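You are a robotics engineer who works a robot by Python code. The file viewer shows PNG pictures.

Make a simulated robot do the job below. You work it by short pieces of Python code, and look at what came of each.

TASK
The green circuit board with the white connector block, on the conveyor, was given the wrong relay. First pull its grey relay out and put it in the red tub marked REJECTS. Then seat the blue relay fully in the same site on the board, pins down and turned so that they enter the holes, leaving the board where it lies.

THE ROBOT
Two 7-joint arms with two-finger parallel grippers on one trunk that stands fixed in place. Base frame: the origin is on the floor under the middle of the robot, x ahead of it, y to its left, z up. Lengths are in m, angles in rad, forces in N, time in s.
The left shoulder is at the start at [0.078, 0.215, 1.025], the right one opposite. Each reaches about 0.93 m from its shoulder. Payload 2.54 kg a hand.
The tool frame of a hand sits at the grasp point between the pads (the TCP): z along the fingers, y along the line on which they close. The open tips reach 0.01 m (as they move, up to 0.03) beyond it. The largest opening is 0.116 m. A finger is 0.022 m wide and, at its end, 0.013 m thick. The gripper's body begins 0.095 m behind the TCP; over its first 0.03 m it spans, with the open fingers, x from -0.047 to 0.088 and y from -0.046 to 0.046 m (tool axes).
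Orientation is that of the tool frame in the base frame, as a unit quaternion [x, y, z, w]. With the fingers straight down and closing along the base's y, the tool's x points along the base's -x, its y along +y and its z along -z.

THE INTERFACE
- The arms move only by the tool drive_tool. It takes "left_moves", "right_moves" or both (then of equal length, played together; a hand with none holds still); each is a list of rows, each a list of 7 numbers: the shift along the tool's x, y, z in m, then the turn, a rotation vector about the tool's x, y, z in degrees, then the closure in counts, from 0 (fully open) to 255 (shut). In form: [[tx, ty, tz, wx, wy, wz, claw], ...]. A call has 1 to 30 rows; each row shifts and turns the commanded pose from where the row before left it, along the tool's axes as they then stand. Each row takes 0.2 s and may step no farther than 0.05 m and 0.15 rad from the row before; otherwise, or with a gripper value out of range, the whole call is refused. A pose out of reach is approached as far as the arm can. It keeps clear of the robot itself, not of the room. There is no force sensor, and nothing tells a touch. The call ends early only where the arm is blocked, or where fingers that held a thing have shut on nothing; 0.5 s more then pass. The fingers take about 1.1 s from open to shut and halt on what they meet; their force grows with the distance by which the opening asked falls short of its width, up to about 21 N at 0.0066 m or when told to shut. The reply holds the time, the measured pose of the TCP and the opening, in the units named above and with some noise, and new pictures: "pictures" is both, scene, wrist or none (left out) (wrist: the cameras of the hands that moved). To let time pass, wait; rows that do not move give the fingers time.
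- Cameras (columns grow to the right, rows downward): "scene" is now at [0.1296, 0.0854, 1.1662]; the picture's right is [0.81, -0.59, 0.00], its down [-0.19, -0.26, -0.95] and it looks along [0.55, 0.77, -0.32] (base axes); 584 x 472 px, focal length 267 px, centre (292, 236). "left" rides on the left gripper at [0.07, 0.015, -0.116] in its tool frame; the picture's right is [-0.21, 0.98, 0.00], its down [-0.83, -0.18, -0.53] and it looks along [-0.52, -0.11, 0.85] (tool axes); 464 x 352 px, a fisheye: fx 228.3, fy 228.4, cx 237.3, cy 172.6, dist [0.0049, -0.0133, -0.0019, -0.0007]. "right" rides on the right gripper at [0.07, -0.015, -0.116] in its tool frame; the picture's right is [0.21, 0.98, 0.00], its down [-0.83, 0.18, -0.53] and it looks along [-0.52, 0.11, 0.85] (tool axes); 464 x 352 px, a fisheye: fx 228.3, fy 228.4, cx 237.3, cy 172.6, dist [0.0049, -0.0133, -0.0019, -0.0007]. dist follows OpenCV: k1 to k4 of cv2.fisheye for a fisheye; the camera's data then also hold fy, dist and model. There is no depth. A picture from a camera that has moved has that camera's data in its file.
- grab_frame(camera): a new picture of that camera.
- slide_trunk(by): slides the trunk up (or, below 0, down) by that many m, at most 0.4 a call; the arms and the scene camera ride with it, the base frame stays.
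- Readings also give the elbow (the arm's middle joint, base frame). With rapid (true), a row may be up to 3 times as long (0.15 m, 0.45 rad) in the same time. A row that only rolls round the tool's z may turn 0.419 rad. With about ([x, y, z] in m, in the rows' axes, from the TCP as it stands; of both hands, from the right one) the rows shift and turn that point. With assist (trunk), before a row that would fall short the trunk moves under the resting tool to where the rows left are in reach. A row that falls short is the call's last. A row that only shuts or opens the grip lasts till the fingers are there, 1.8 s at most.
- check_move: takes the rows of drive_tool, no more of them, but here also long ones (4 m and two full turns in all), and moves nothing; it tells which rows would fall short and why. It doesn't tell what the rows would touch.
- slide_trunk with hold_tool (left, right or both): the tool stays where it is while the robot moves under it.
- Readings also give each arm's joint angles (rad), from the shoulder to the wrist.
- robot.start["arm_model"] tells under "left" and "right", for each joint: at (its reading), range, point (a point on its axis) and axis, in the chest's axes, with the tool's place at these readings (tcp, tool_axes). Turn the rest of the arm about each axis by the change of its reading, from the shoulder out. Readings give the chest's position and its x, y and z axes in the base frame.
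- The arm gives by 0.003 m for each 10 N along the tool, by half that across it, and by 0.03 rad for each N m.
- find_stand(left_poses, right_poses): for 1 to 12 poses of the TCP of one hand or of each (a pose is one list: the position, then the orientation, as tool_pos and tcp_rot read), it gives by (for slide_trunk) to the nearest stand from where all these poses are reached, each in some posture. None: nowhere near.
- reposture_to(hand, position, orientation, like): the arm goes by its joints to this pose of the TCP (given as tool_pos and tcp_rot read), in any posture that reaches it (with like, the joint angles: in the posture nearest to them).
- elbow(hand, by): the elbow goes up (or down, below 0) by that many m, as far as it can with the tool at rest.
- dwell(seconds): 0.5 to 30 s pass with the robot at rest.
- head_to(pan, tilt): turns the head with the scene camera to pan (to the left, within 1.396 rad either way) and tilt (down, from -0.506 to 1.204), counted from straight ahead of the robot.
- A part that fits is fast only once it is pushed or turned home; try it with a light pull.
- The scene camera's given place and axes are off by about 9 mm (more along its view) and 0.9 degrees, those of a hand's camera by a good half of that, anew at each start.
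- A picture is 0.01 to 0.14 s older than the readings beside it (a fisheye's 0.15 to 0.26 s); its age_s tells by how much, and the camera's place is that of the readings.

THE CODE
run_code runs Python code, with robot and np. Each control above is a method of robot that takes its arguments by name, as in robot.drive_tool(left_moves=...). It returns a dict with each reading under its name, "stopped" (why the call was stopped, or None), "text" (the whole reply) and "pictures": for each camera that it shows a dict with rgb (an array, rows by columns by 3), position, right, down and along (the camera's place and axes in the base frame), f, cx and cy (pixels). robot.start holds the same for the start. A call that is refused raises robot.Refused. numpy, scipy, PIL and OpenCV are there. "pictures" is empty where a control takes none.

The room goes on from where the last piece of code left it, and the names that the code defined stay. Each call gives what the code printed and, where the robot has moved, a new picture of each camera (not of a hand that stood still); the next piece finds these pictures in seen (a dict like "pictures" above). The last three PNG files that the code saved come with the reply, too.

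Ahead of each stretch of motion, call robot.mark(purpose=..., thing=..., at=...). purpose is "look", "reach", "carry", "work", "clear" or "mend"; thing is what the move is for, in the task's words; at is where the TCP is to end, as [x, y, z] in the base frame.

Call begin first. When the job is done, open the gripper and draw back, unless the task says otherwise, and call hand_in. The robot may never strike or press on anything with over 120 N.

Request:
begin()

```text
The code runs in /workdir/runs/start0.
time: 0.0
left_tool_pos: [0.3562, 0.4262, 1.2261]
left_tcp_rot: [0.0, 1.0, 0.001, 0.0]
left_grip_width: 0.1157
left_joint angles: [2.512, -0.288, 1.482, 1.377, 0.677, 2.011, 1.796]
left_elbow: [0.2807, 0.1345, 1.3038]
right_tool_pos: [0.4071, 0.0177, 1.1579]
right_tcp_rot: [0.0, 1.0, 0.001, 0.001]
right_grip_width: 0.1162
right_joint angles: [2.276, 0.255, -1.381, 1.44, -0.89, 1.963, -1.747]
right_elbow: [0.3371, -0.2851, 1.2496]
trunk travel left (down, up): [-0.262, 0.027]
chest position: [0.0483, 0.0004, 1.0257]
chest axes: [[1.0, 0.0004, 0.0], [-0.0004, 1.0, 0.0], [0.0, 0.0, 1.0]]
head pan, tilt: [0.946, 0.326]
at 0 s; pictures: scene, right, left
```

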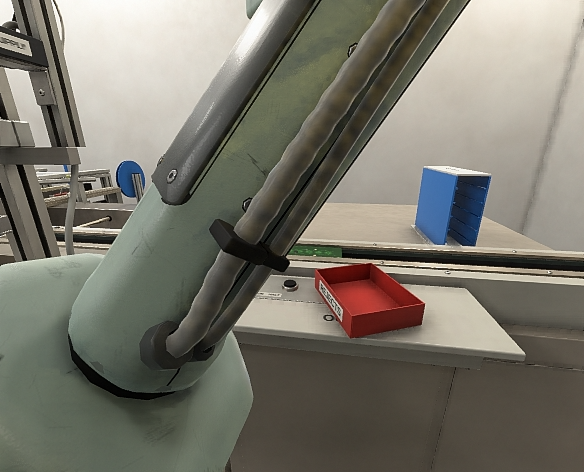

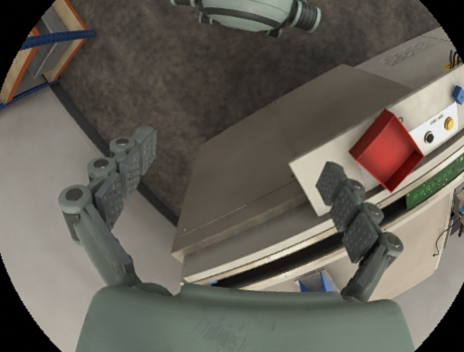

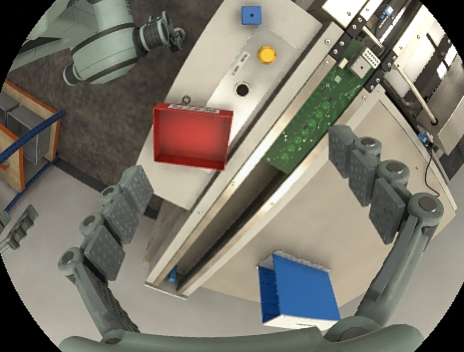

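```python
from PIL import Image
import cv2
print(robot.start.keys())
for k,v in robot.start['pictures'].items():
    print(k,{a:(b if a!='rgb' else b.shape) for a,b in v.items()})
print(robot.start['arm_model'])
def save(p,name,scale=2,box=None):
    im=Image.fromarray(np.asarray(p['rgb']).astype(np.uint8))
    if box: im=im.crop(box)
    im=im.resize((int(im.width*scale),int(im.height*scale)),Image.LANCZOS); im.save(name)
save(robot.start['pictures']['left'],'l.png',3)
save(robot.start['pictures']['right'],'r.png',3)
save(robot.start['pictures']['scene'],'s.png',2)
```

```text
dict_keys(['stopped', 'text', 'time', 'left_tool_pos', 'left_tcp_rot', 'left_grip_width', 'left_joint angles', 'left_elbow', 'right_tool_pos', 'right_tcp_rot', 'right_grip_width', 'right_joint angles', 'right_elbow', 'trunk travel left (down, up)', 'chest position', 'chest axes', 'head pan, tilt', 'pictures', 'arm_model'])
scene {'position': array([0.1296, 0.0854, 1.1662]), 'right': array([ 0.8108, -0.5853,  0.    ]), 'down': array([-0.1879, -0.2603, -0.9471]), 'along': array([ 0.5543,  0.7679, -0.321 ]), 'f': 266.8, 'cx': 292.0, 'cy': 236.0, 'age_s': 0.099, 'rgb': (472, 584, 3)}
right {'position': array([0.3367, 0.0033, 1.2745]), 'right': array([-0.215 ,  0.9766,  0.001 ]), 'down': array([0.8254, 0.1811, 0.5346]), 'along': array([ 0.522 ,  0.1158, -0.8451]), 'f': 228.3, 'cx': 237.3, 'cy': 172.6, 'fy': 228.4, 'dist': array([ 0.0049, -0.0133, -0.0019, -0.0007]), 'model': 'fisheye', 'age_s': 0.195, 'rgb': (352, 464, 3)}
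left {'position': array([0.2869, 0.4413, 1.3408]), 'right': array([ 2.131e-01,  9.771e-01, -1.000e-04]), 'down': array([ 0.8255, -0.18  ,  0.535 ]), 'along': array([ 0.5228, -0.1141, -0.8448]), 'f': 228.3, 'cx': 237.3, 'cy': 172.6, 'fy': 228.4, 'dist': array([ 0.0049, -0.0133, -0.0019, -0.0007]), 'model': 'fisheye', 'age_s': 0.223, 'rgb': (352, 464, 3)}
{'left': {'at': [2.51135, -0.28815, 1.48109, 1.37706, 0.67684, 2.00992, 1.79594], 'range': [[-1.15192, 2.96706], [-0.40143, 2.56563], [-2.56563, 2.56563], [0.03491, 2.51327], [-2.86234, 2.86234], [-2.00713, 2.00713], [-3.00197, 3.00197]], 'point': [[0.03, 0.1506, 0.0], [0.03, 0.215, 0.0], [0.0893, 0.1852, 0.0813], [0.2296, 0.1347, 0.2767], [0.2623, 0.2214, 0.3371], [0.3088, 0.4254, 0.4355], [0.3089, 0.4254, 0.3805]], 'axis': [[0.0, -1.0, 0.0], [-0.8079, 0.0, 0.5893], [-0.565, 0.2841, -0.7746], [-0.8197, -0.0859, 0.5664], [-0.2014, -0.8824, -0.4253], [-0.9749, 0.2228, -0.0006], [-0.0006, 0.0, 1.0]], 'slides': [False, False, False, False, False, False, False], 'tcp': [0.309, 0.4254, 0.2005], 'tool_axes': [[-1.0, -0.0004, -0.0006], [-0.0004, 1.0, 0.0], [0.0006, 0.0, -1.0]]}, 'right': {'at': [2.27539, 0.25464, -1.37968, 1.44007, -0.88959, 1.96367, -1.74673], 'range': [[-1.15192, 2.96706], [-0.40143, 2.56563], [-2.56563, 2.56563], [0.03491, 2.51327], [-2.86234, 2.86234], [-2.00713, 2.00713], [-3.00197, 3.00197]], 'point': [[0.03, -0.1506, 0.0], [0.03, -0.215, 0.0], [0.1074, -0.2414, 0.0658], [0.2894, -0.2841, 0.2255], [0.3213, -0.1927, 0.2789], [0.3586, 0.0175, 0.3677], [0.3586, 0.0176, 0.3127]], 'axis': [[0.0, -1.0, 0.0], [0.6477, 0.0, -0.7619], [0.7373, -0.2519, 0.6268], [-0.6723, -0.1838, 0.7171], [0.161, 0.9092, 0.3839], [-0.9847, 0.1744, -0.0003], [0.0005, 0.0011, -1.0]], 'slides': [False, False, False, False, False, False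, False], 'tcp': [0.3587, 0.0178, 0.1327], 'tool_axes': [[-1.0, -0.0006, -0.0005], [-0.0006, 1.0, 0.0011], [0.0005, 0.0011, -1.0]]}}
at 0 s; pictures: l.png, r.png, s.png
```

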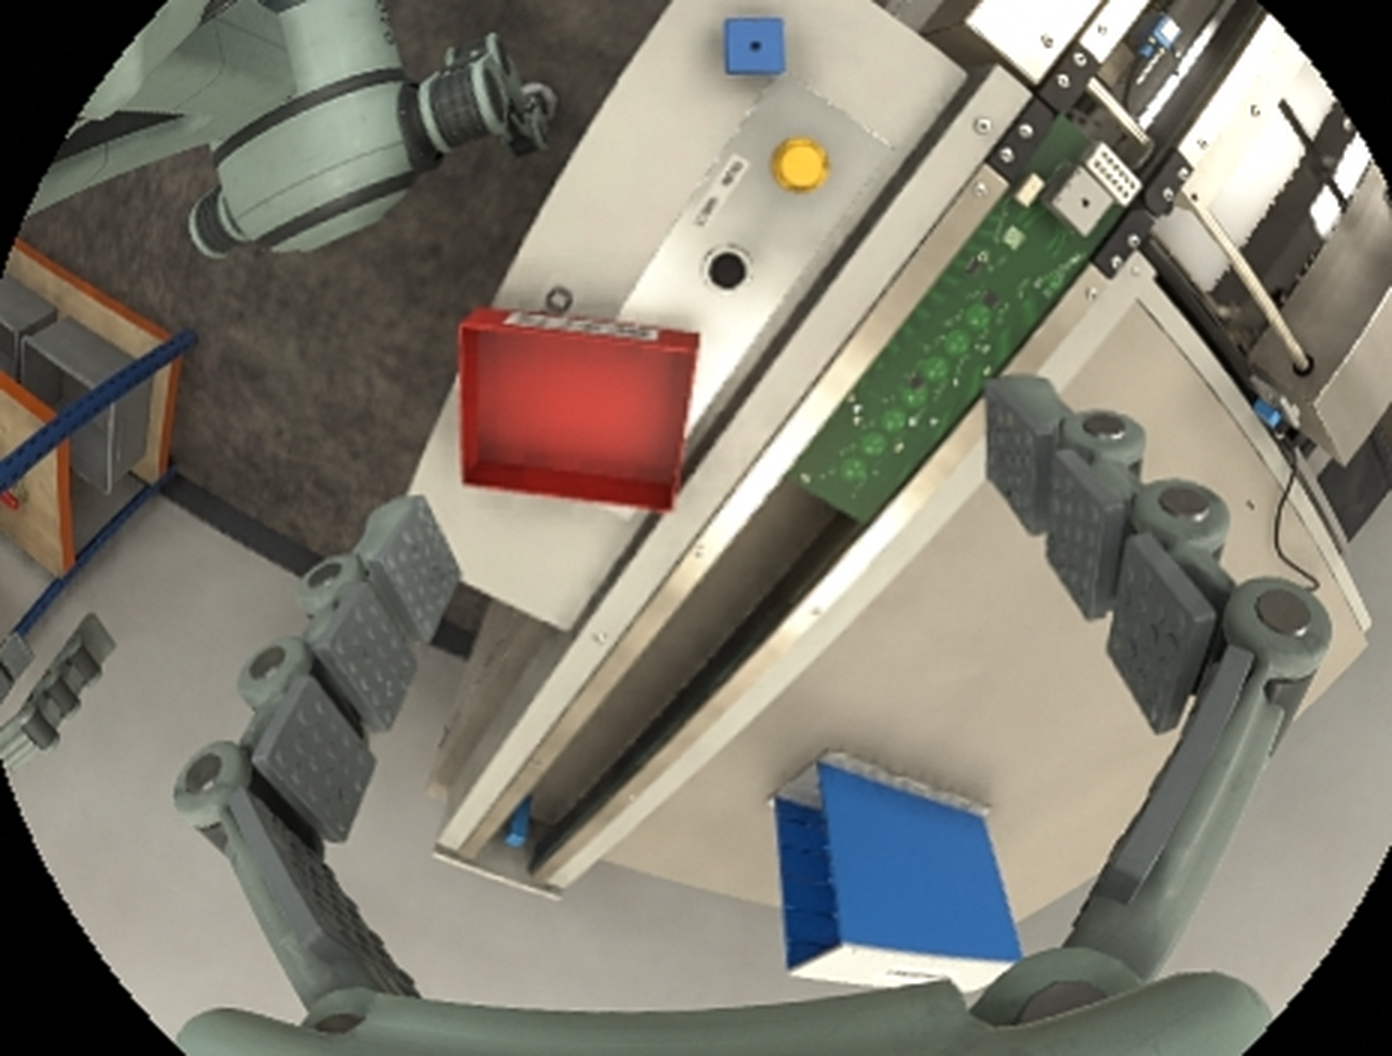

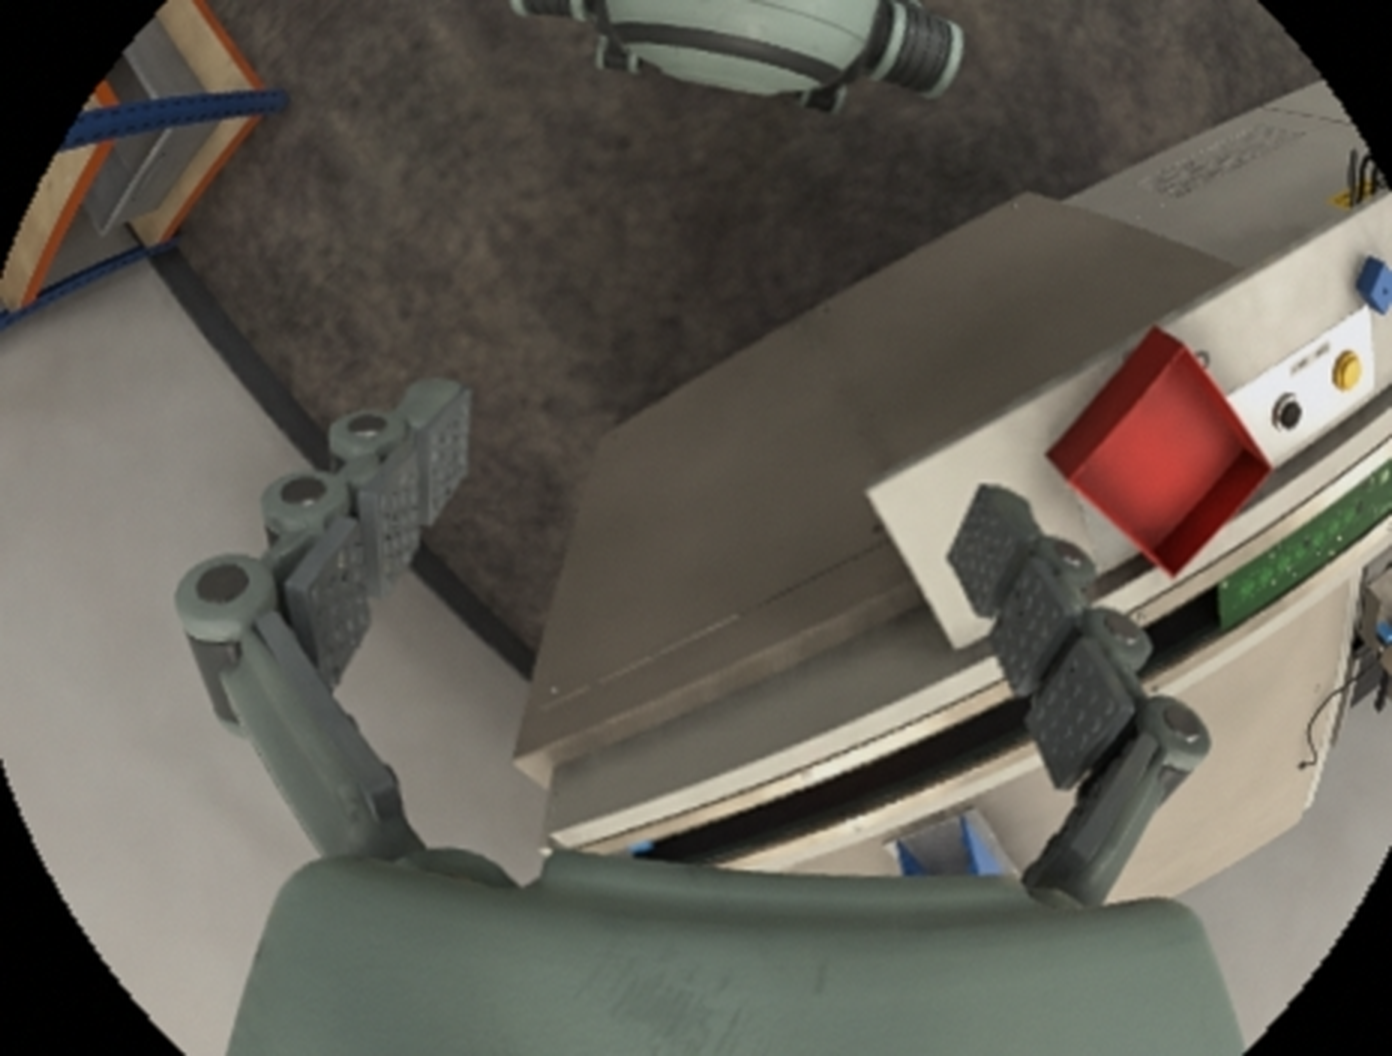

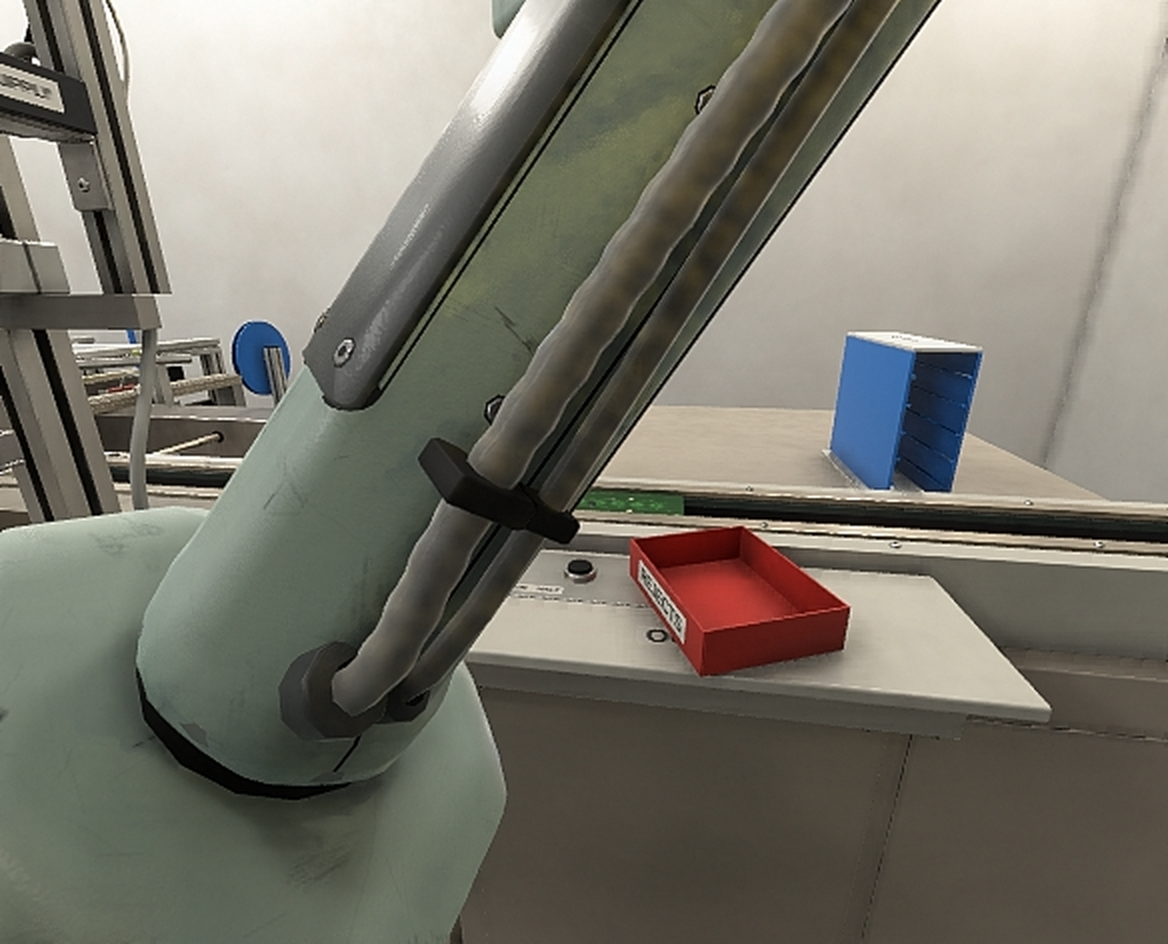

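```python
from scipy.spatial.transform import Rotation as Rot
def ray(p,u,v):
    if p.get('model')=='fisheye':
        x=(u-p['cx'])/p['f']; y=(v-p['cy'])/p['fy']; td=np.hypot(x,y); th=td; k=p['dist']
        for _ in range(20):
            th=td/(1+k[0]*th**2+k[1]*th**4+k[2]*th**6+k[3]*th**8)
        s=np.sin(th)/max(td,1e-9)
        d=np.array([x*s,y*s,np.cos(th)])
    else:
        d=np.array([(u-p['cx'])/p['f'],(v-p['cy'])/p['f'],1.]); d/=np.linalg.norm(d)
    M=np.array([p['right'],p['down'],p['along']]).T
    return np.array(p['position']),M@d
def proj(p,X):
    X=np.atleast_2d(X)
    M=np.array([p['right'],p['down'],p['along']])
    c=(X-np.array(p['position']))@M.T
    if p.get('model')=='fisheye':
        r=np.hypot(c[:,0],c[:,1]); th=np.arctan2(r,c[:,2]); k=p['dist']
        td=th*(1+k[0]*th**2+k[1]*th**4+k[2]*th**6+k[3]*th**8)
        return np.c_[p['cx']+p['f']*td*c[:,0]/r,p['cy']+p['fy']*td*c[:,1]/r]
    return np.c_[p['cx']+p['f']*c[:,0]/c[:,2],p['cy']+p['f']*c[:,1]/c[:,2]]
def tri(*obs):
    A=np.zeros((3,3));b=np.zeros(3); rs=[]
    for p,u,v in obs:
        o,d=ray(p,u,v); P=np.eye(3)-np.outer(d,d); A+=P;b+=P@o; rs.append((o,P))
    X=np.linalg.solve(A,b)
    return X.round(4),[round(float(np.linalg.norm(P@(X-o))),4) for o,P in rs]
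def onz(p,u,v,z):
    o,d=ray(p,u,v); return (o+d*(z-o[2])/d[2])
P0=robot.start['pictures'];L0,R0,S0=P0['left'],P0['right'],P0['scene']
def c(u,s): return (u+0.5)/s-0.5
def L(u,v): return (L0,c(u,3),c(v,3))
def Rr(u,v): return (R0,c(u,3),c(v,3))
def S(u,v): return (S0,c(u,2),c(v,2))
print('black',tri(L(727,271),Rr(1290,412),S(580,567)))
print('yellow',tri(L(801,163),Rr(1349,371)))
print('blue',tri(L(755,46),Rr(1385,291)))
print('tub',tri(L(461,325),Rr(1182,342),S(704,631)))
print('tub',tri(L(699,335),Rr(1271,466),S(631,540)))
print('tub',tri(L(676,511),Rr(1174,576),S(743,527)))
print('tub',tri(L(463,483),Rr(1047,456),S(850,607)))
print('shelf corner',tri(L(567,630),Rr(955,649),S(933,576)))
print('shelf corner',tri(Rr(867,491),S(1050,708)))
print('board corner',tri(L(858,520),Rr(1222,628),S(684,494)))
save(L0,'l.png',8,(310,20,410,110))
save(L0,'l2.png',8,(220,0,300,80))
save(R0,'r.png',8,(404,60,464,160))
```

```text
black (array([0.3725, 0.4308, 0.9332]), [0.0019, 0.0009, 0.0016])
yellow (array([0.318 , 0.4877, 0.9275]), [0.003, 0.003])
blue (array([0.2466, 0.4746, 0.9443]), [0.0043, 0.0043])
tub (array([0.3589, 0.2739, 0.963 ]), [0.002, 0.002, 0.0002])
tub (array([0.4067, 0.4061, 0.9583]), [0.0074, 0.0034, 0.0044])
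tub (array([0.5104, 0.3666, 0.9603]), [0.0013, 0.0022, 0.0022])
tub (array([0.4575, 0.2303, 0.9582]), [0.0034, 0.0091, 0.0068])
shelf corner (array([0.6226, 0.2452, 0.928 ]), [0.001, 0.0012, 0.0019])
shelf corner (array([0.5111, 0.1335, 0.9281]), [0.0023, 0.0023])
board corner (array([0.5574, 0.485 , 0.9428]), [0.002, 0.0021, 0.003])
at 0 s; pictures: l.png, l2.png, r.png
```

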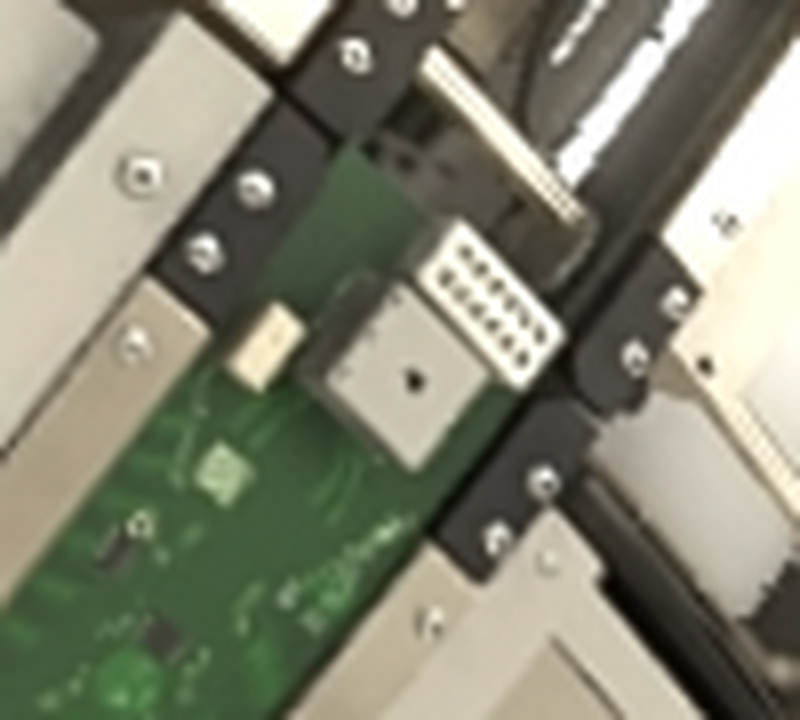

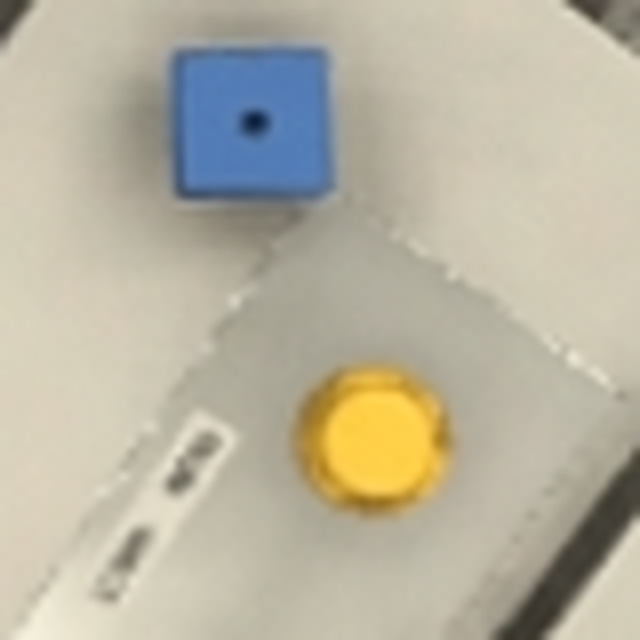

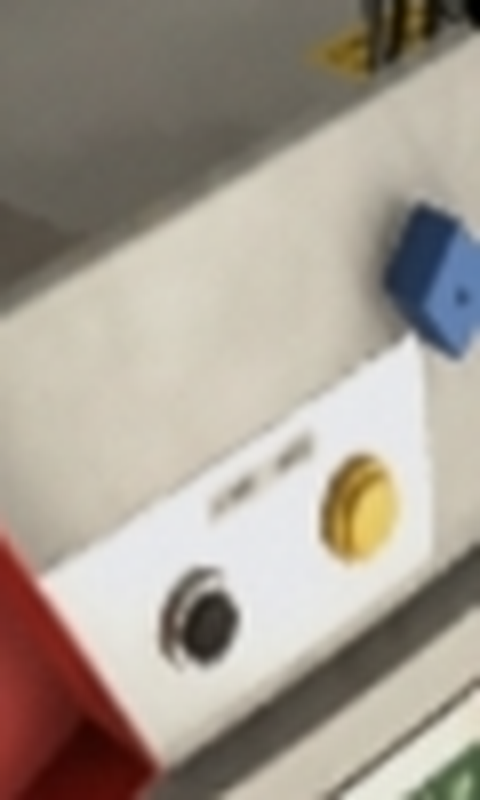

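```python
def ortho(p,z,cx,cy,half,res,name=None,grid=None,rgb=None,yaw=0):
    n=int(2*half/res)
    a=(np.arange(n)-n/2+0.5)*res
    # picture: up = +x, left = +y
    dx,dy=np.meshgrid(-a,-a,indexing='ij')
    cs,sn=np.cos(yaw),np.sin(yaw)
    X=cx+cs*dx-sn*dy;Y=cy+sn*dx+cs*dy
    uv=proj(p,np.c_[X.ravel(),Y.ravel(),np.full(X.size,z)]).astype(np.float32)
    src=np.asarray(p['rgb'] if rgb is None else rgb).astype(np.uint8)
    im=cv2.remap(src,uv[:,0].reshape(n,n),uv[:,1].reshape(n,n),cv2.INTER_CUBIC)
    if grid and yaw==0:
        for x in np.arange(np.ceil((cx-half)/grid),np.floor((cx+half)/grid)+1)*grid:
            r=int(round(n/2-0.5-(x-cx)/res)); cv2.line(im,(0,r),(12,r),(255,255,0),1); cv2.putText(im,'%.3f'%x,(14,r+4),0,0.4,(255,255,0))
            for y in np.arange(np.ceil((cy-half)/grid),np.floor((cy+half)/grid)+1)*grid:
                cc=int(round(n/2-0.5-(y-cy)/res)); cv2.circle(im,(cc,r),1,(255,0,255),-1)
        for y in np.arange(np.ceil((cy-half)/grid),np.floor((cy+half)/grid)+1)*grid:
            cc=int(round(n/2-0.5-(y-cy)/res)); cv2.line(im,(cc,0),(cc,12),(255,255,0),1); cv2.putText(im,'%.3f'%y,(cc-18,24),0,0.4,(255,255,0))
    if name: Image.fromarray(im).save(name)
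    return im
def avg(cam,n=6):
    ps=[robot.grab_frame(camera=cam)['pictures'][cam] for _ in range(n)]
    p=dict(ps[-1]); p['rgb']=np.mean([np.asarray(q['rgb'],float) for q in ps],0)
    for k in ['position','right','down','along']: p[k]=np.mean([q[k] for q in ps],0)
    return p
La=avg('left'); print({k:v for k,v in La.items() if k!='rgb'})
ortho(La,0.94,0.35,0.55,0.4,0.0007,'o.png',0.05)
ortho(La,0.965,0.32,0.56,0.13,0.00025,'o2.png',0.02)
```

```text
{'position': array([0.2869, 0.4413, 1.3408]), 'right': array([ 2.131e-01,  9.771e-01, -1.000e-04]), 'down': array([ 0.8255, -0.18  ,  0.535 ]), 'along': array([ 0.5228, -0.1141, -0.8448]), 'f': 228.3, 'cx': 237.3, 'cy': 172.6, 'fy': 228.4, 'dist': array([ 0.0049, -0.0133, -0.0019, -0.0007]), 'model': 'fisheye', 'age_s': 0.223}
at 0 s; pictures: o.png, o2.png
```

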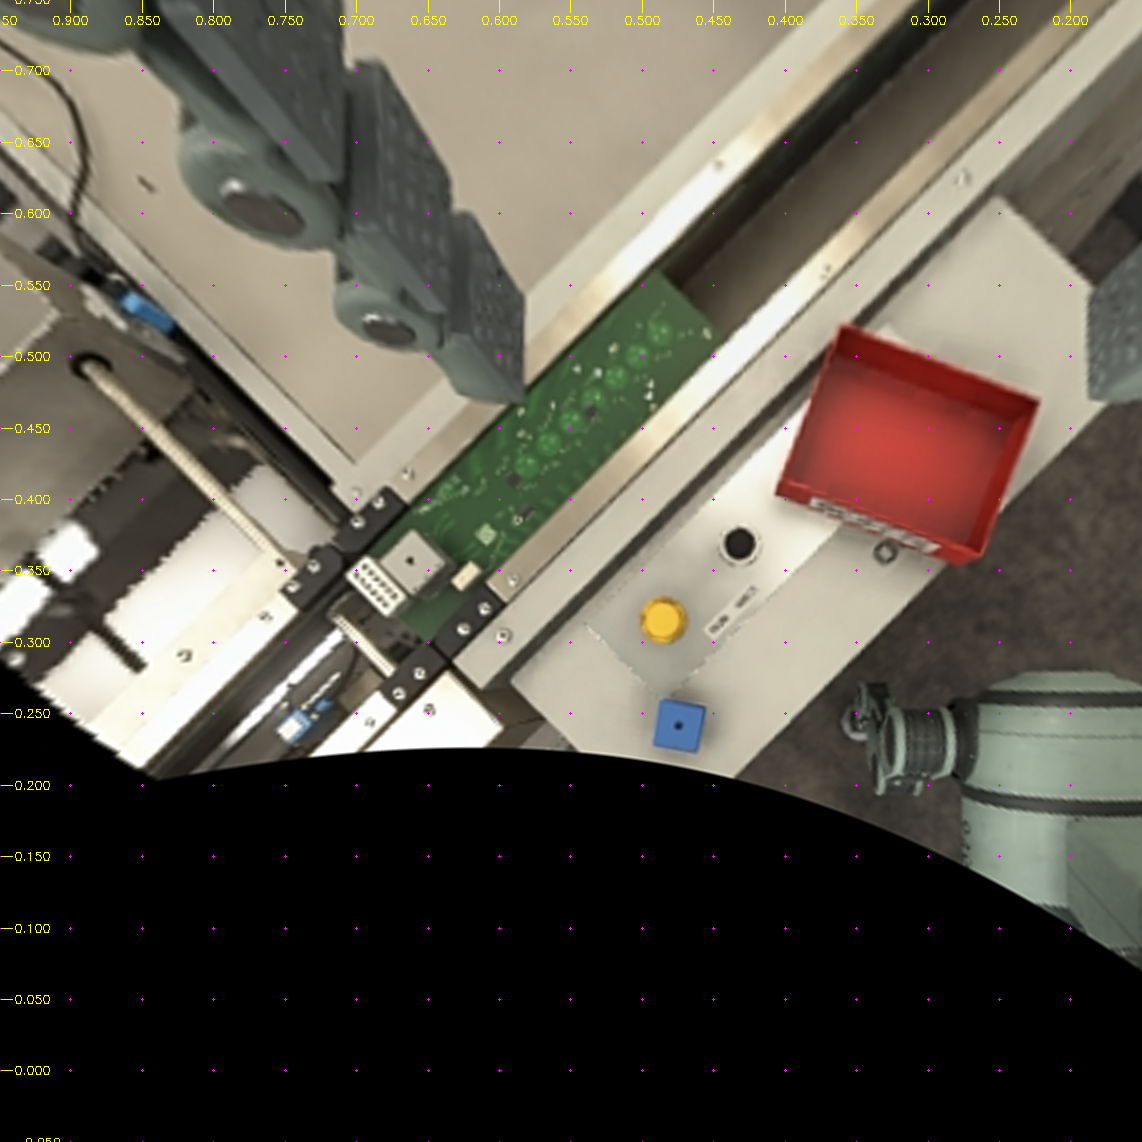

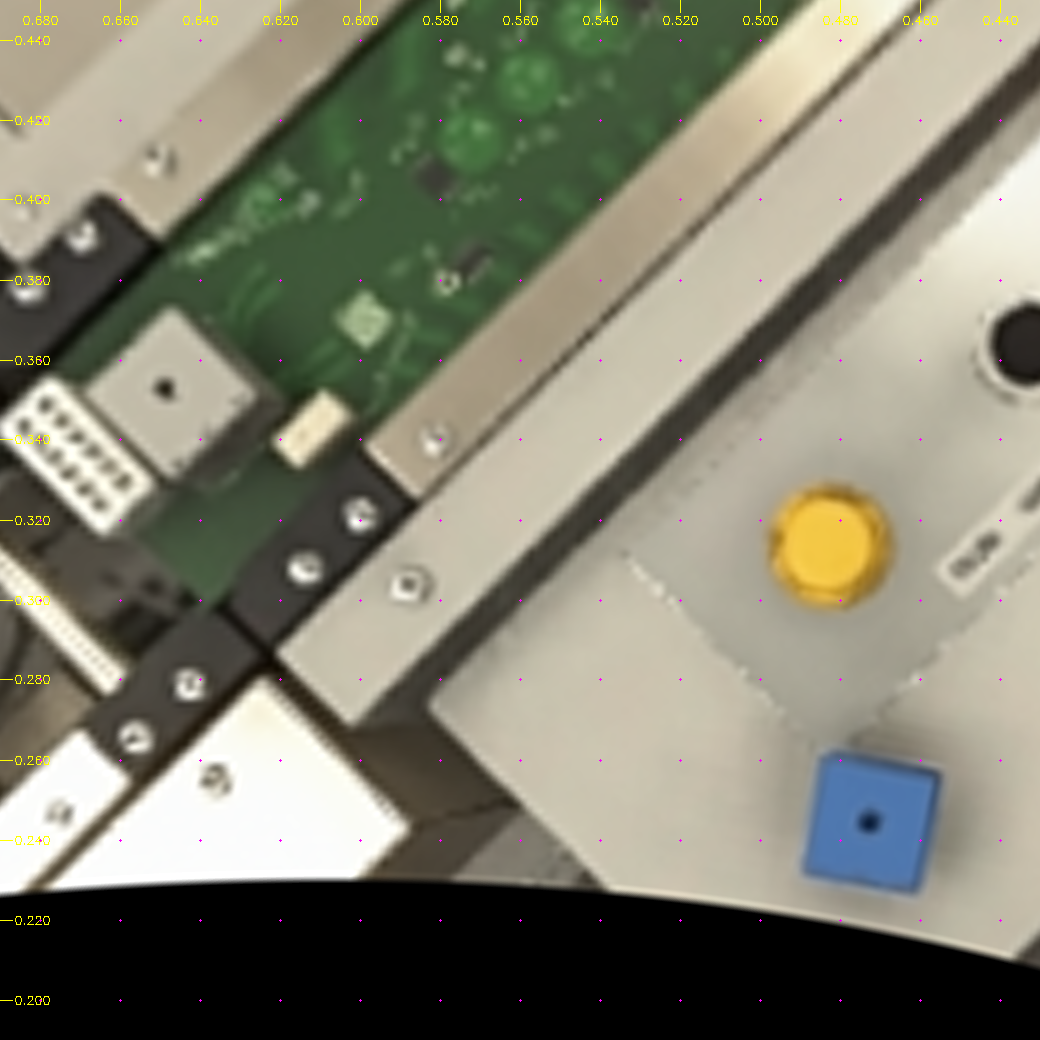

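```python
robot.mark(purpose="look",thing="the machine frame beside the green circuit board",at=list(map(float,robot.start['left_tool_pos'])))
r=robot.head_to(pan=1.3,tilt=0.15)
S1=r['pictures']['scene']; print(r['text']); print({k:v for k,v in S1.items() if k!='rgb'})
save(S1,'s.png',2)
print(proj(S1,[[0.352,0.648,0.965],[0.245,0.473,0.96],[0.352,0.648,1.3]]))
```

```text
time: 1.2
left_tool_pos: [0.3564, 0.4261, 1.226]
left_tcp_rot: [-0.001, 1.0, 0.001, 0.0]
left_grip_width: 0.1157
left_joint angles: [2.512, -0.288, 1.482, 1.377, 0.677, 2.011, 1.796]
left_elbow: [0.2807, 0.1345, 1.3038]
right_tool_pos: [0.4071, 0.0177, 1.1579]
right_tcp_rot: [0.0, 1.0, 0.001, 0.001]
right_grip_width: 0.1162
right_joint angles: [2.276, 0.255, -1.379, 1.44, -0.89, 1.963, -1.747]
right_elbow: [0.3371, -0.2851, 1.2496]
trunk travel left (down, up): [-0.262, 0.027]
chest position: [0.0483, 0.0004, 1.0257]
chest axes: [[1.0, 0.0, 0.0], [0.0, 1.0, 0.0], [0.0, 0.0, 1.0]]
head pan, tilt: [1.299, 0.152]
{'position': array([0.0963, 0.1015, 1.1846]), 'right': array([ 0.9633, -0.2683,  0.    ]), 'down': array([-0.0408, -0.1464, -0.9884]), 'along': array([ 0.2652,  0.9521, -0.1519]), 'f': 266.8, 'cx': 292.0, 'cy': 236.0, 'age_s': 0.104}
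[[334.79584413 290.35345139]
 [319.20675151 336.87343269]
 [338.61237327 140.38043363]]
at 1 s; pictures: scene, s.png
```

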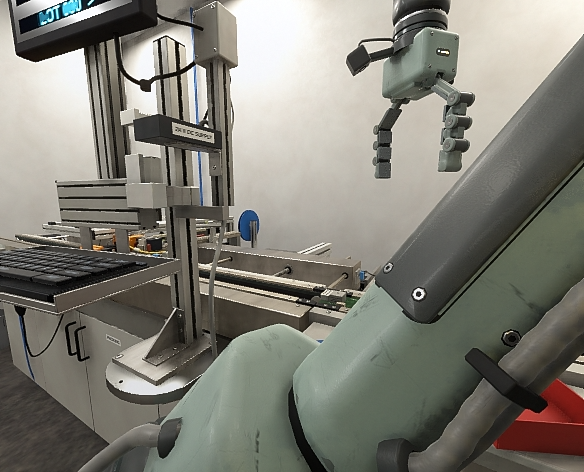

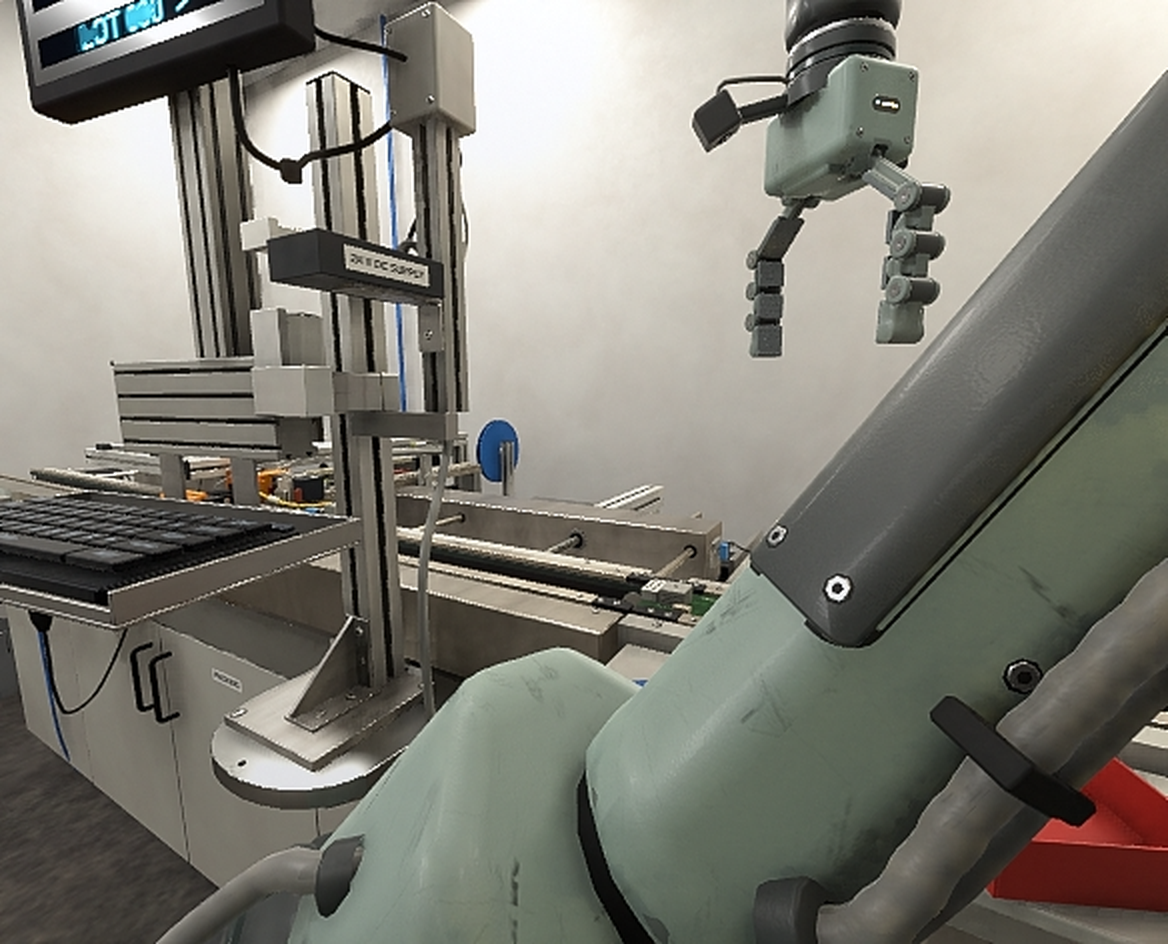

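```python
save(S1,'s.png',14,(305,270,365,320))
def S_1(u,v): return (S1,c(u,2),c(v,2))
print('screw',tri(S(84,185),S_1(430,335)))
print('bar corner',tri(S(159,328),S_1(456,438)))
print('supply corner',tri(S(96,135),S_1(443,298)))
print('rod',tri(L(1303,365),S_1(691,552),S(219,438)))
print('grey',tri(L(1085,203),S_1(676,587)))
AM=robot.start['arm_model']
def fk(q,hand='left',chest=np.array([0.0483,0.0004,1.0257])):
    m=AM[hand]; R=np.eye(3); t=np.zeros(3); pts=[]
    for i in range(7):
        p=np.array(m['point'][i]); a=np.array(m['axis'][i]); a=a/np.linalg.norm(a)
        pts.append(R@p+t+chest)
        Ri=Rot.from_rotvec(a*(q[i]-m['at'][i])).as_matrix()
        t=t+R@(p-Ri@p); R=R@Ri
    return R@np.array(m['tcp'])+t+chest, R@np.array(m['tool_axes']).T, np.array(pts)
print(fk(r['left_joint angles']))
def Rdown(yaw_deg): return Rot.from_euler('z',yaw_deg,degrees=True)*Rot.from_quat([0,1,0,0])
def rel(p0,R0_,p1,R1,claw):
    return list(map(float,R0_.inv().apply(np.array(p1)-np.array(p0))))+list(map(float,np.degrees((R0_.inv()*R1).as_rotvec())))+[claw]
p0=np.array(r['left_tool_pos']);Q0=Rdown(0)
for yaw in (-45,135):
    rows=[rel(p0,Q0,[0.352,0.648,1.05],Rdown(yaw),100),[0,0,0.09,0,0,0,100]]
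    print(yaw,robot.check_move(left_moves=rows)['text'])
```

```text
screw (array([0.0951, 0.5612, 1.2284]), [0.0005, 0.0005])
bar corner (array([0.1135, 0.585 , 1.1423]), [0.0009, 0.0009])
supply corner (array([0.1065, 0.5752, 1.2597]), [0.0007, 0.0007])
rod (array([0.2635, 0.5407, 1.1082]), [0.1436, 0.0815, 0.136])
grey (array([0.3574, 0.6511, 0.957 ]), [0.0035, 0.0035])
(array([0.35733716, 0.42550133, 1.22618977]), array([[-9.99999834e-01,  2.59956245e-04,  8.85992220e-04],
       [ 2.58475279e-04,  9.99998650e-01, -1.67153201e-03],
       [-8.86425549e-04, -1.67106213e-03, -9.99998390e-01]]), array([[0.0783    , 0.151     , 1.0257    ],
       [0.0783    , 0.2154    , 1.0257    ],
       [0.13754977, 0.18561509, 1.10704214],
       [0.27774212, 0.13515274, 1.30252911],
       [0.31047521, 0.22186683, 1.36289095],
       [0.35706995, 0.42589418, 1.46118938],
       [0.35718568, 0.4258022 , 1.40618949]]))
-45 every row is in reach
135 left hand would fall short: row 1, 2 (row 1: joint 6, 7 at its end (1 is at the shoulder); short by 0.088 m and 0.75 rad; another posture of the arm reaches the last pose; with assist the robot looks for a place from which the rows are in reach)
at 1 s; pictures: scene, s.png
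```

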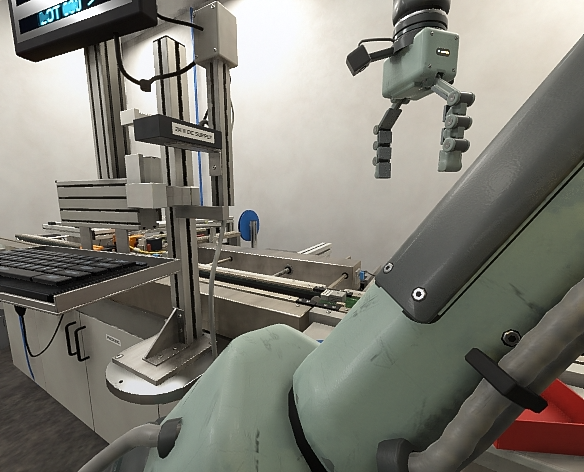

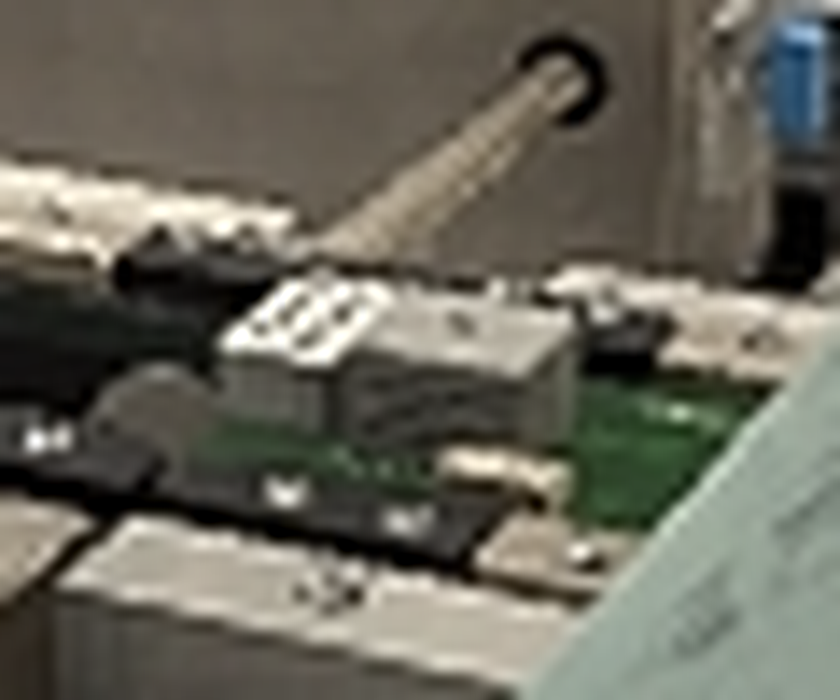

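```python
from scipy.spatial.transform import Slerp
from scipy.interpolate import CubicSpline
cmd={'p':np.array([0.3563,0.4262,1.2261]),'R':Rdown(0),'c':0}
def plan(pts,R1=None,claw=None,n=None,vmax=0.03,wmax=0.11,rot_win=(0,1),claw_win=(0,1)):
    pts=[cmd['p']]+[np.array(p,float) for p in np.atleast_2d(pts)]
    R0_=cmd['R']; R1=R0_ if R1 is None else R1; c0=cmd['c']; c1=c0 if claw is None else claw
    # Bezier curve through control points, evenly re-timed
    from math import comb
    tt=np.linspace(0,1,400);m=len(pts)-1
    B=sum(comb(m,i)*np.outer(tt**i*(1-tt)**(m-i),pts[i]) for i in range(m+1))
    sl=np.r_[0,np.cumsum(np.linalg.norm(np.diff(B,axis=0),axis=1))]; Ln=sl[-1]
    rv=(R0_.inv()*R1).as_rotvec(); ang=np.linalg.norm(rv)
    if n is None: n=int(min(30,max(2,np.ceil(1.5*Ln/vmax),np.ceil(1.5*ang/wmax/(rot_win[1]-rot_win[0])))))
    rows=[];p=pts[0];R=R0_
    for i in range(1,n+1):
        t=i/n; s=t*t*(3-2*t)
        q=np.array([np.interp(s*Ln,sl,B[:,k]) for k in range(3)]) if Ln>1e-9 else pts[0]
        sr=np.clip((s-rot_win[0])/(rot_win[1]-rot_win[0]),0,1); sc=np.clip((s-claw_win[0])/(claw_win[1]-claw_win[0]),0,1)
        Rq=R0_*Rot.from_rotvec(rv*sr)
        rows.append(rel(p,R,q,Rq,int(round(c0+(c1-c0)*sc)))); p=q;R=Rq
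    return rows,{'p':p,'R':R,'c':c1}
def show(r):
    Rm=Rot.from_quat(r['left_tcp_rot'])
    print('t',r['time'],'stopped',r['stopped'],'pos',r['left_tool_pos'],'cmd',cmd['p'].round(4),'rot err deg',np.degrees((Rm*cmd['R'].inv()).as_rotvec()).round(2),'w',r['left_grip_width'])
    print('  q',r['left_joint angles'],'elbow',r['left_elbow'],'chest',r['chest position'])
def go(pts,R1=None,claw=None,pictures='both',**k):
    rows,new=plan(pts,R1,claw,**k)
    r=robot.drive_tool(left_moves=rows,pictures=pictures)
    cmd.update(new); show(r); return r
robot.mark(purpose="reach",thing="the grey relay",at=[0.354,0.650,1.04])
r2=go([[0.354,0.62,1.19],[0.354,0.650,1.04]],Rdown(-45),140,vmax=0.04)
L2=r2['pictures']['left'];S2=r2['pictures']['scene']
save(L2,'l.png',3); save(S2,'s.png',6,(270,190,400,330))
```

```text
t 4.1 stopped None pos [0.353, 0.6479, 1.0399] cmd [0.354 0.65  1.04 ] rot err deg [-0.15 -0.06  0.23] w 0.0536
  q [2.473, 0.23, 1.749, 1.314, 0.62, 1.489, 0.942] elbow [0.2887, 0.3148, 1.2859] chest [0.0483, 0.0003, 1.0256]
at 4 s; pictures: scene, left, l.png, s.png
```

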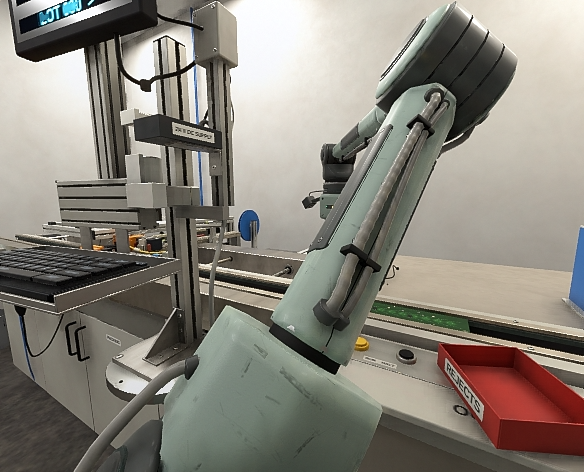

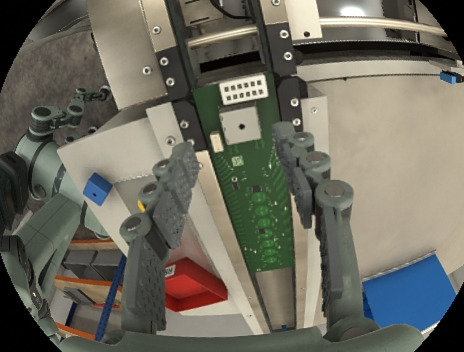

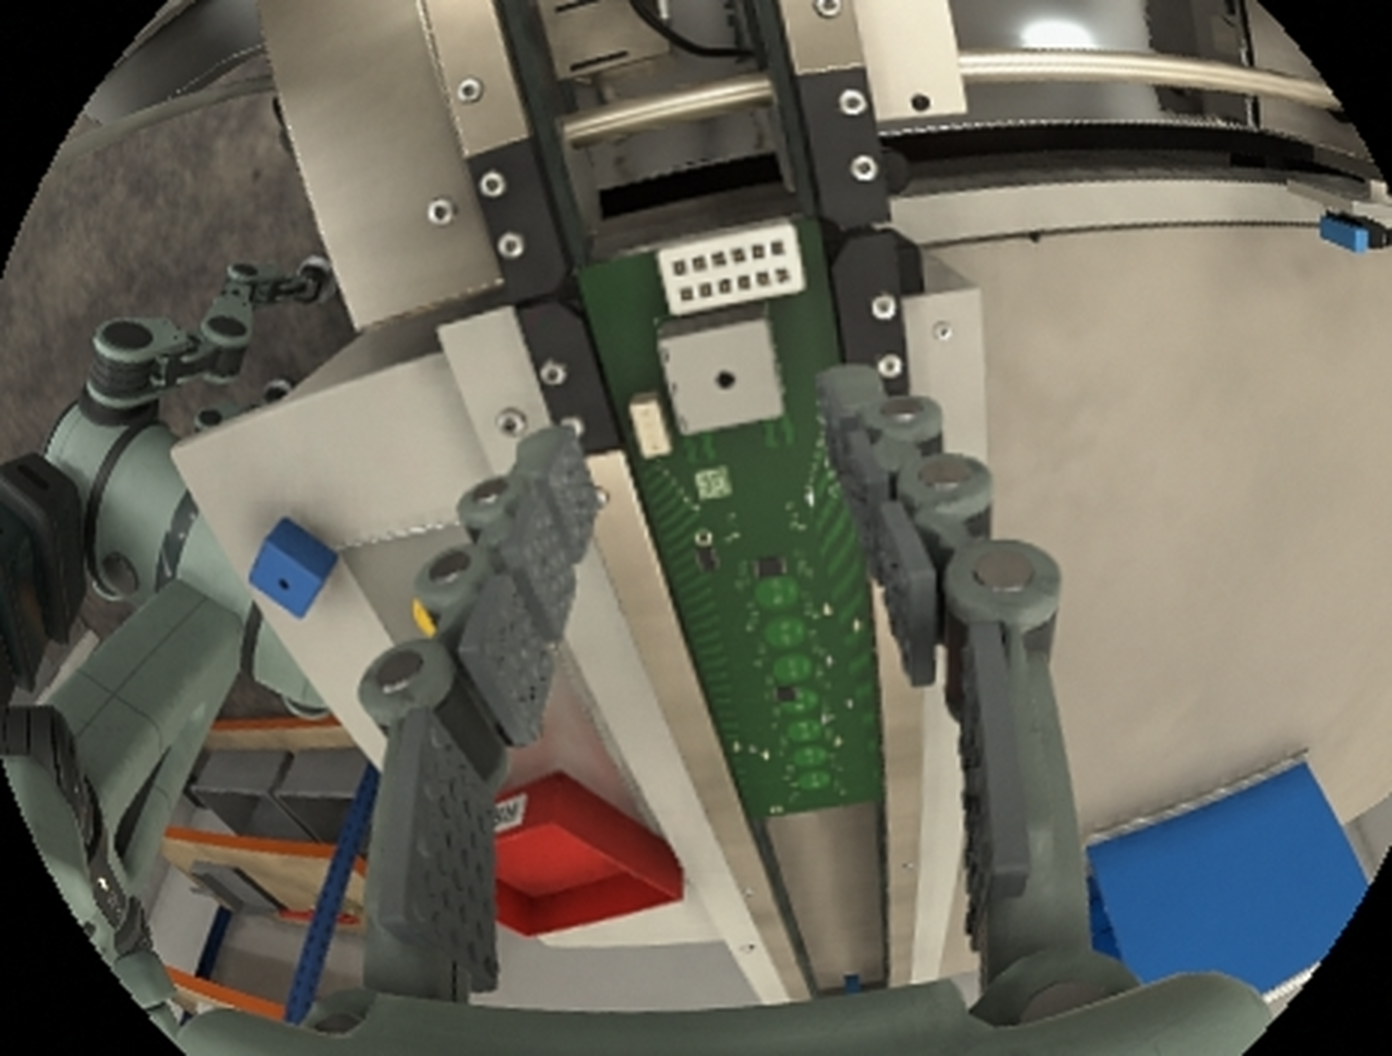

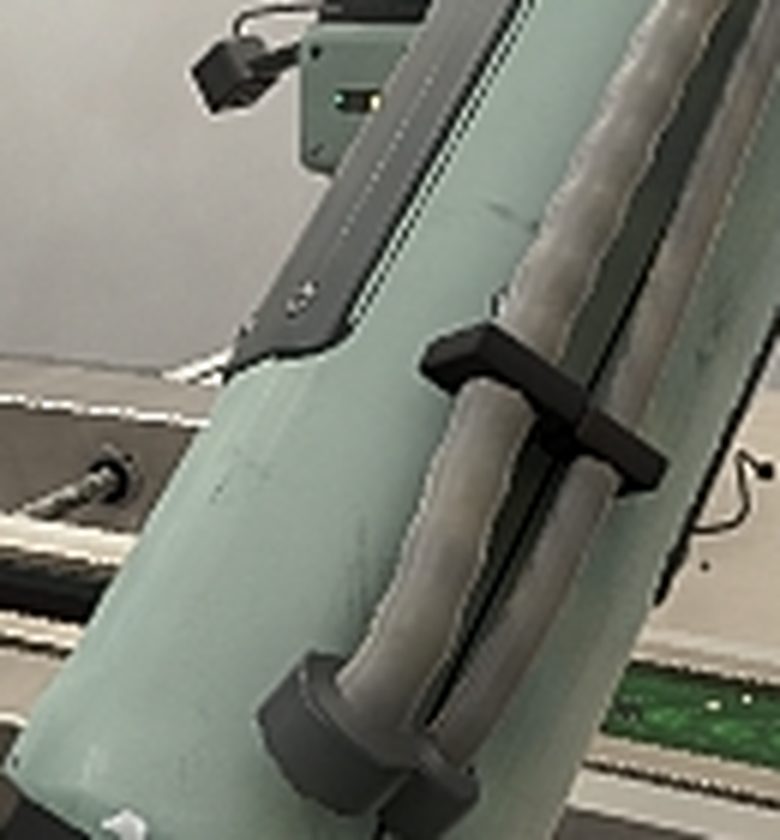

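```python
g=robot.grab_frame(camera='left'); print(g['text']); print(g.keys())
L2=avg('left',4); print({k:v for k,v in L2.items() if k!='rgb'})
print(np.abs(L2['rgb']-g['pictures']['left']['rgb']).mean())
R2=avg('right',1)
save(L2,'l.png',8,(160,60,310,190)); save(L2,'l2.png',14,(70,160,130,215)); save(R2,'r.png',3)
```

```text
taken
dict_keys(['stopped', 'text', 'taken', 'pictures'])
{'position': array([0.3149, 0.7103, 1.1559]), 'right': array([0.8416, 0.5401, 0.0017]), 'down': array([ 0.4549, -0.7105,  0.537 ]), 'along': array([ 0.2912, -0.4511, -0.8436]), 'f': 228.3, 'cx': 237.3, 'cy': 172.6, 'fy': 228.4, 'dist': array([ 0.0049, -0.0133, -0.0019, -0.0007]), 'model': 'fisheye', 'age_s': 0.209}
13.499639784156217
at 4 s; pictures: l.png, l2.png, r.png
```

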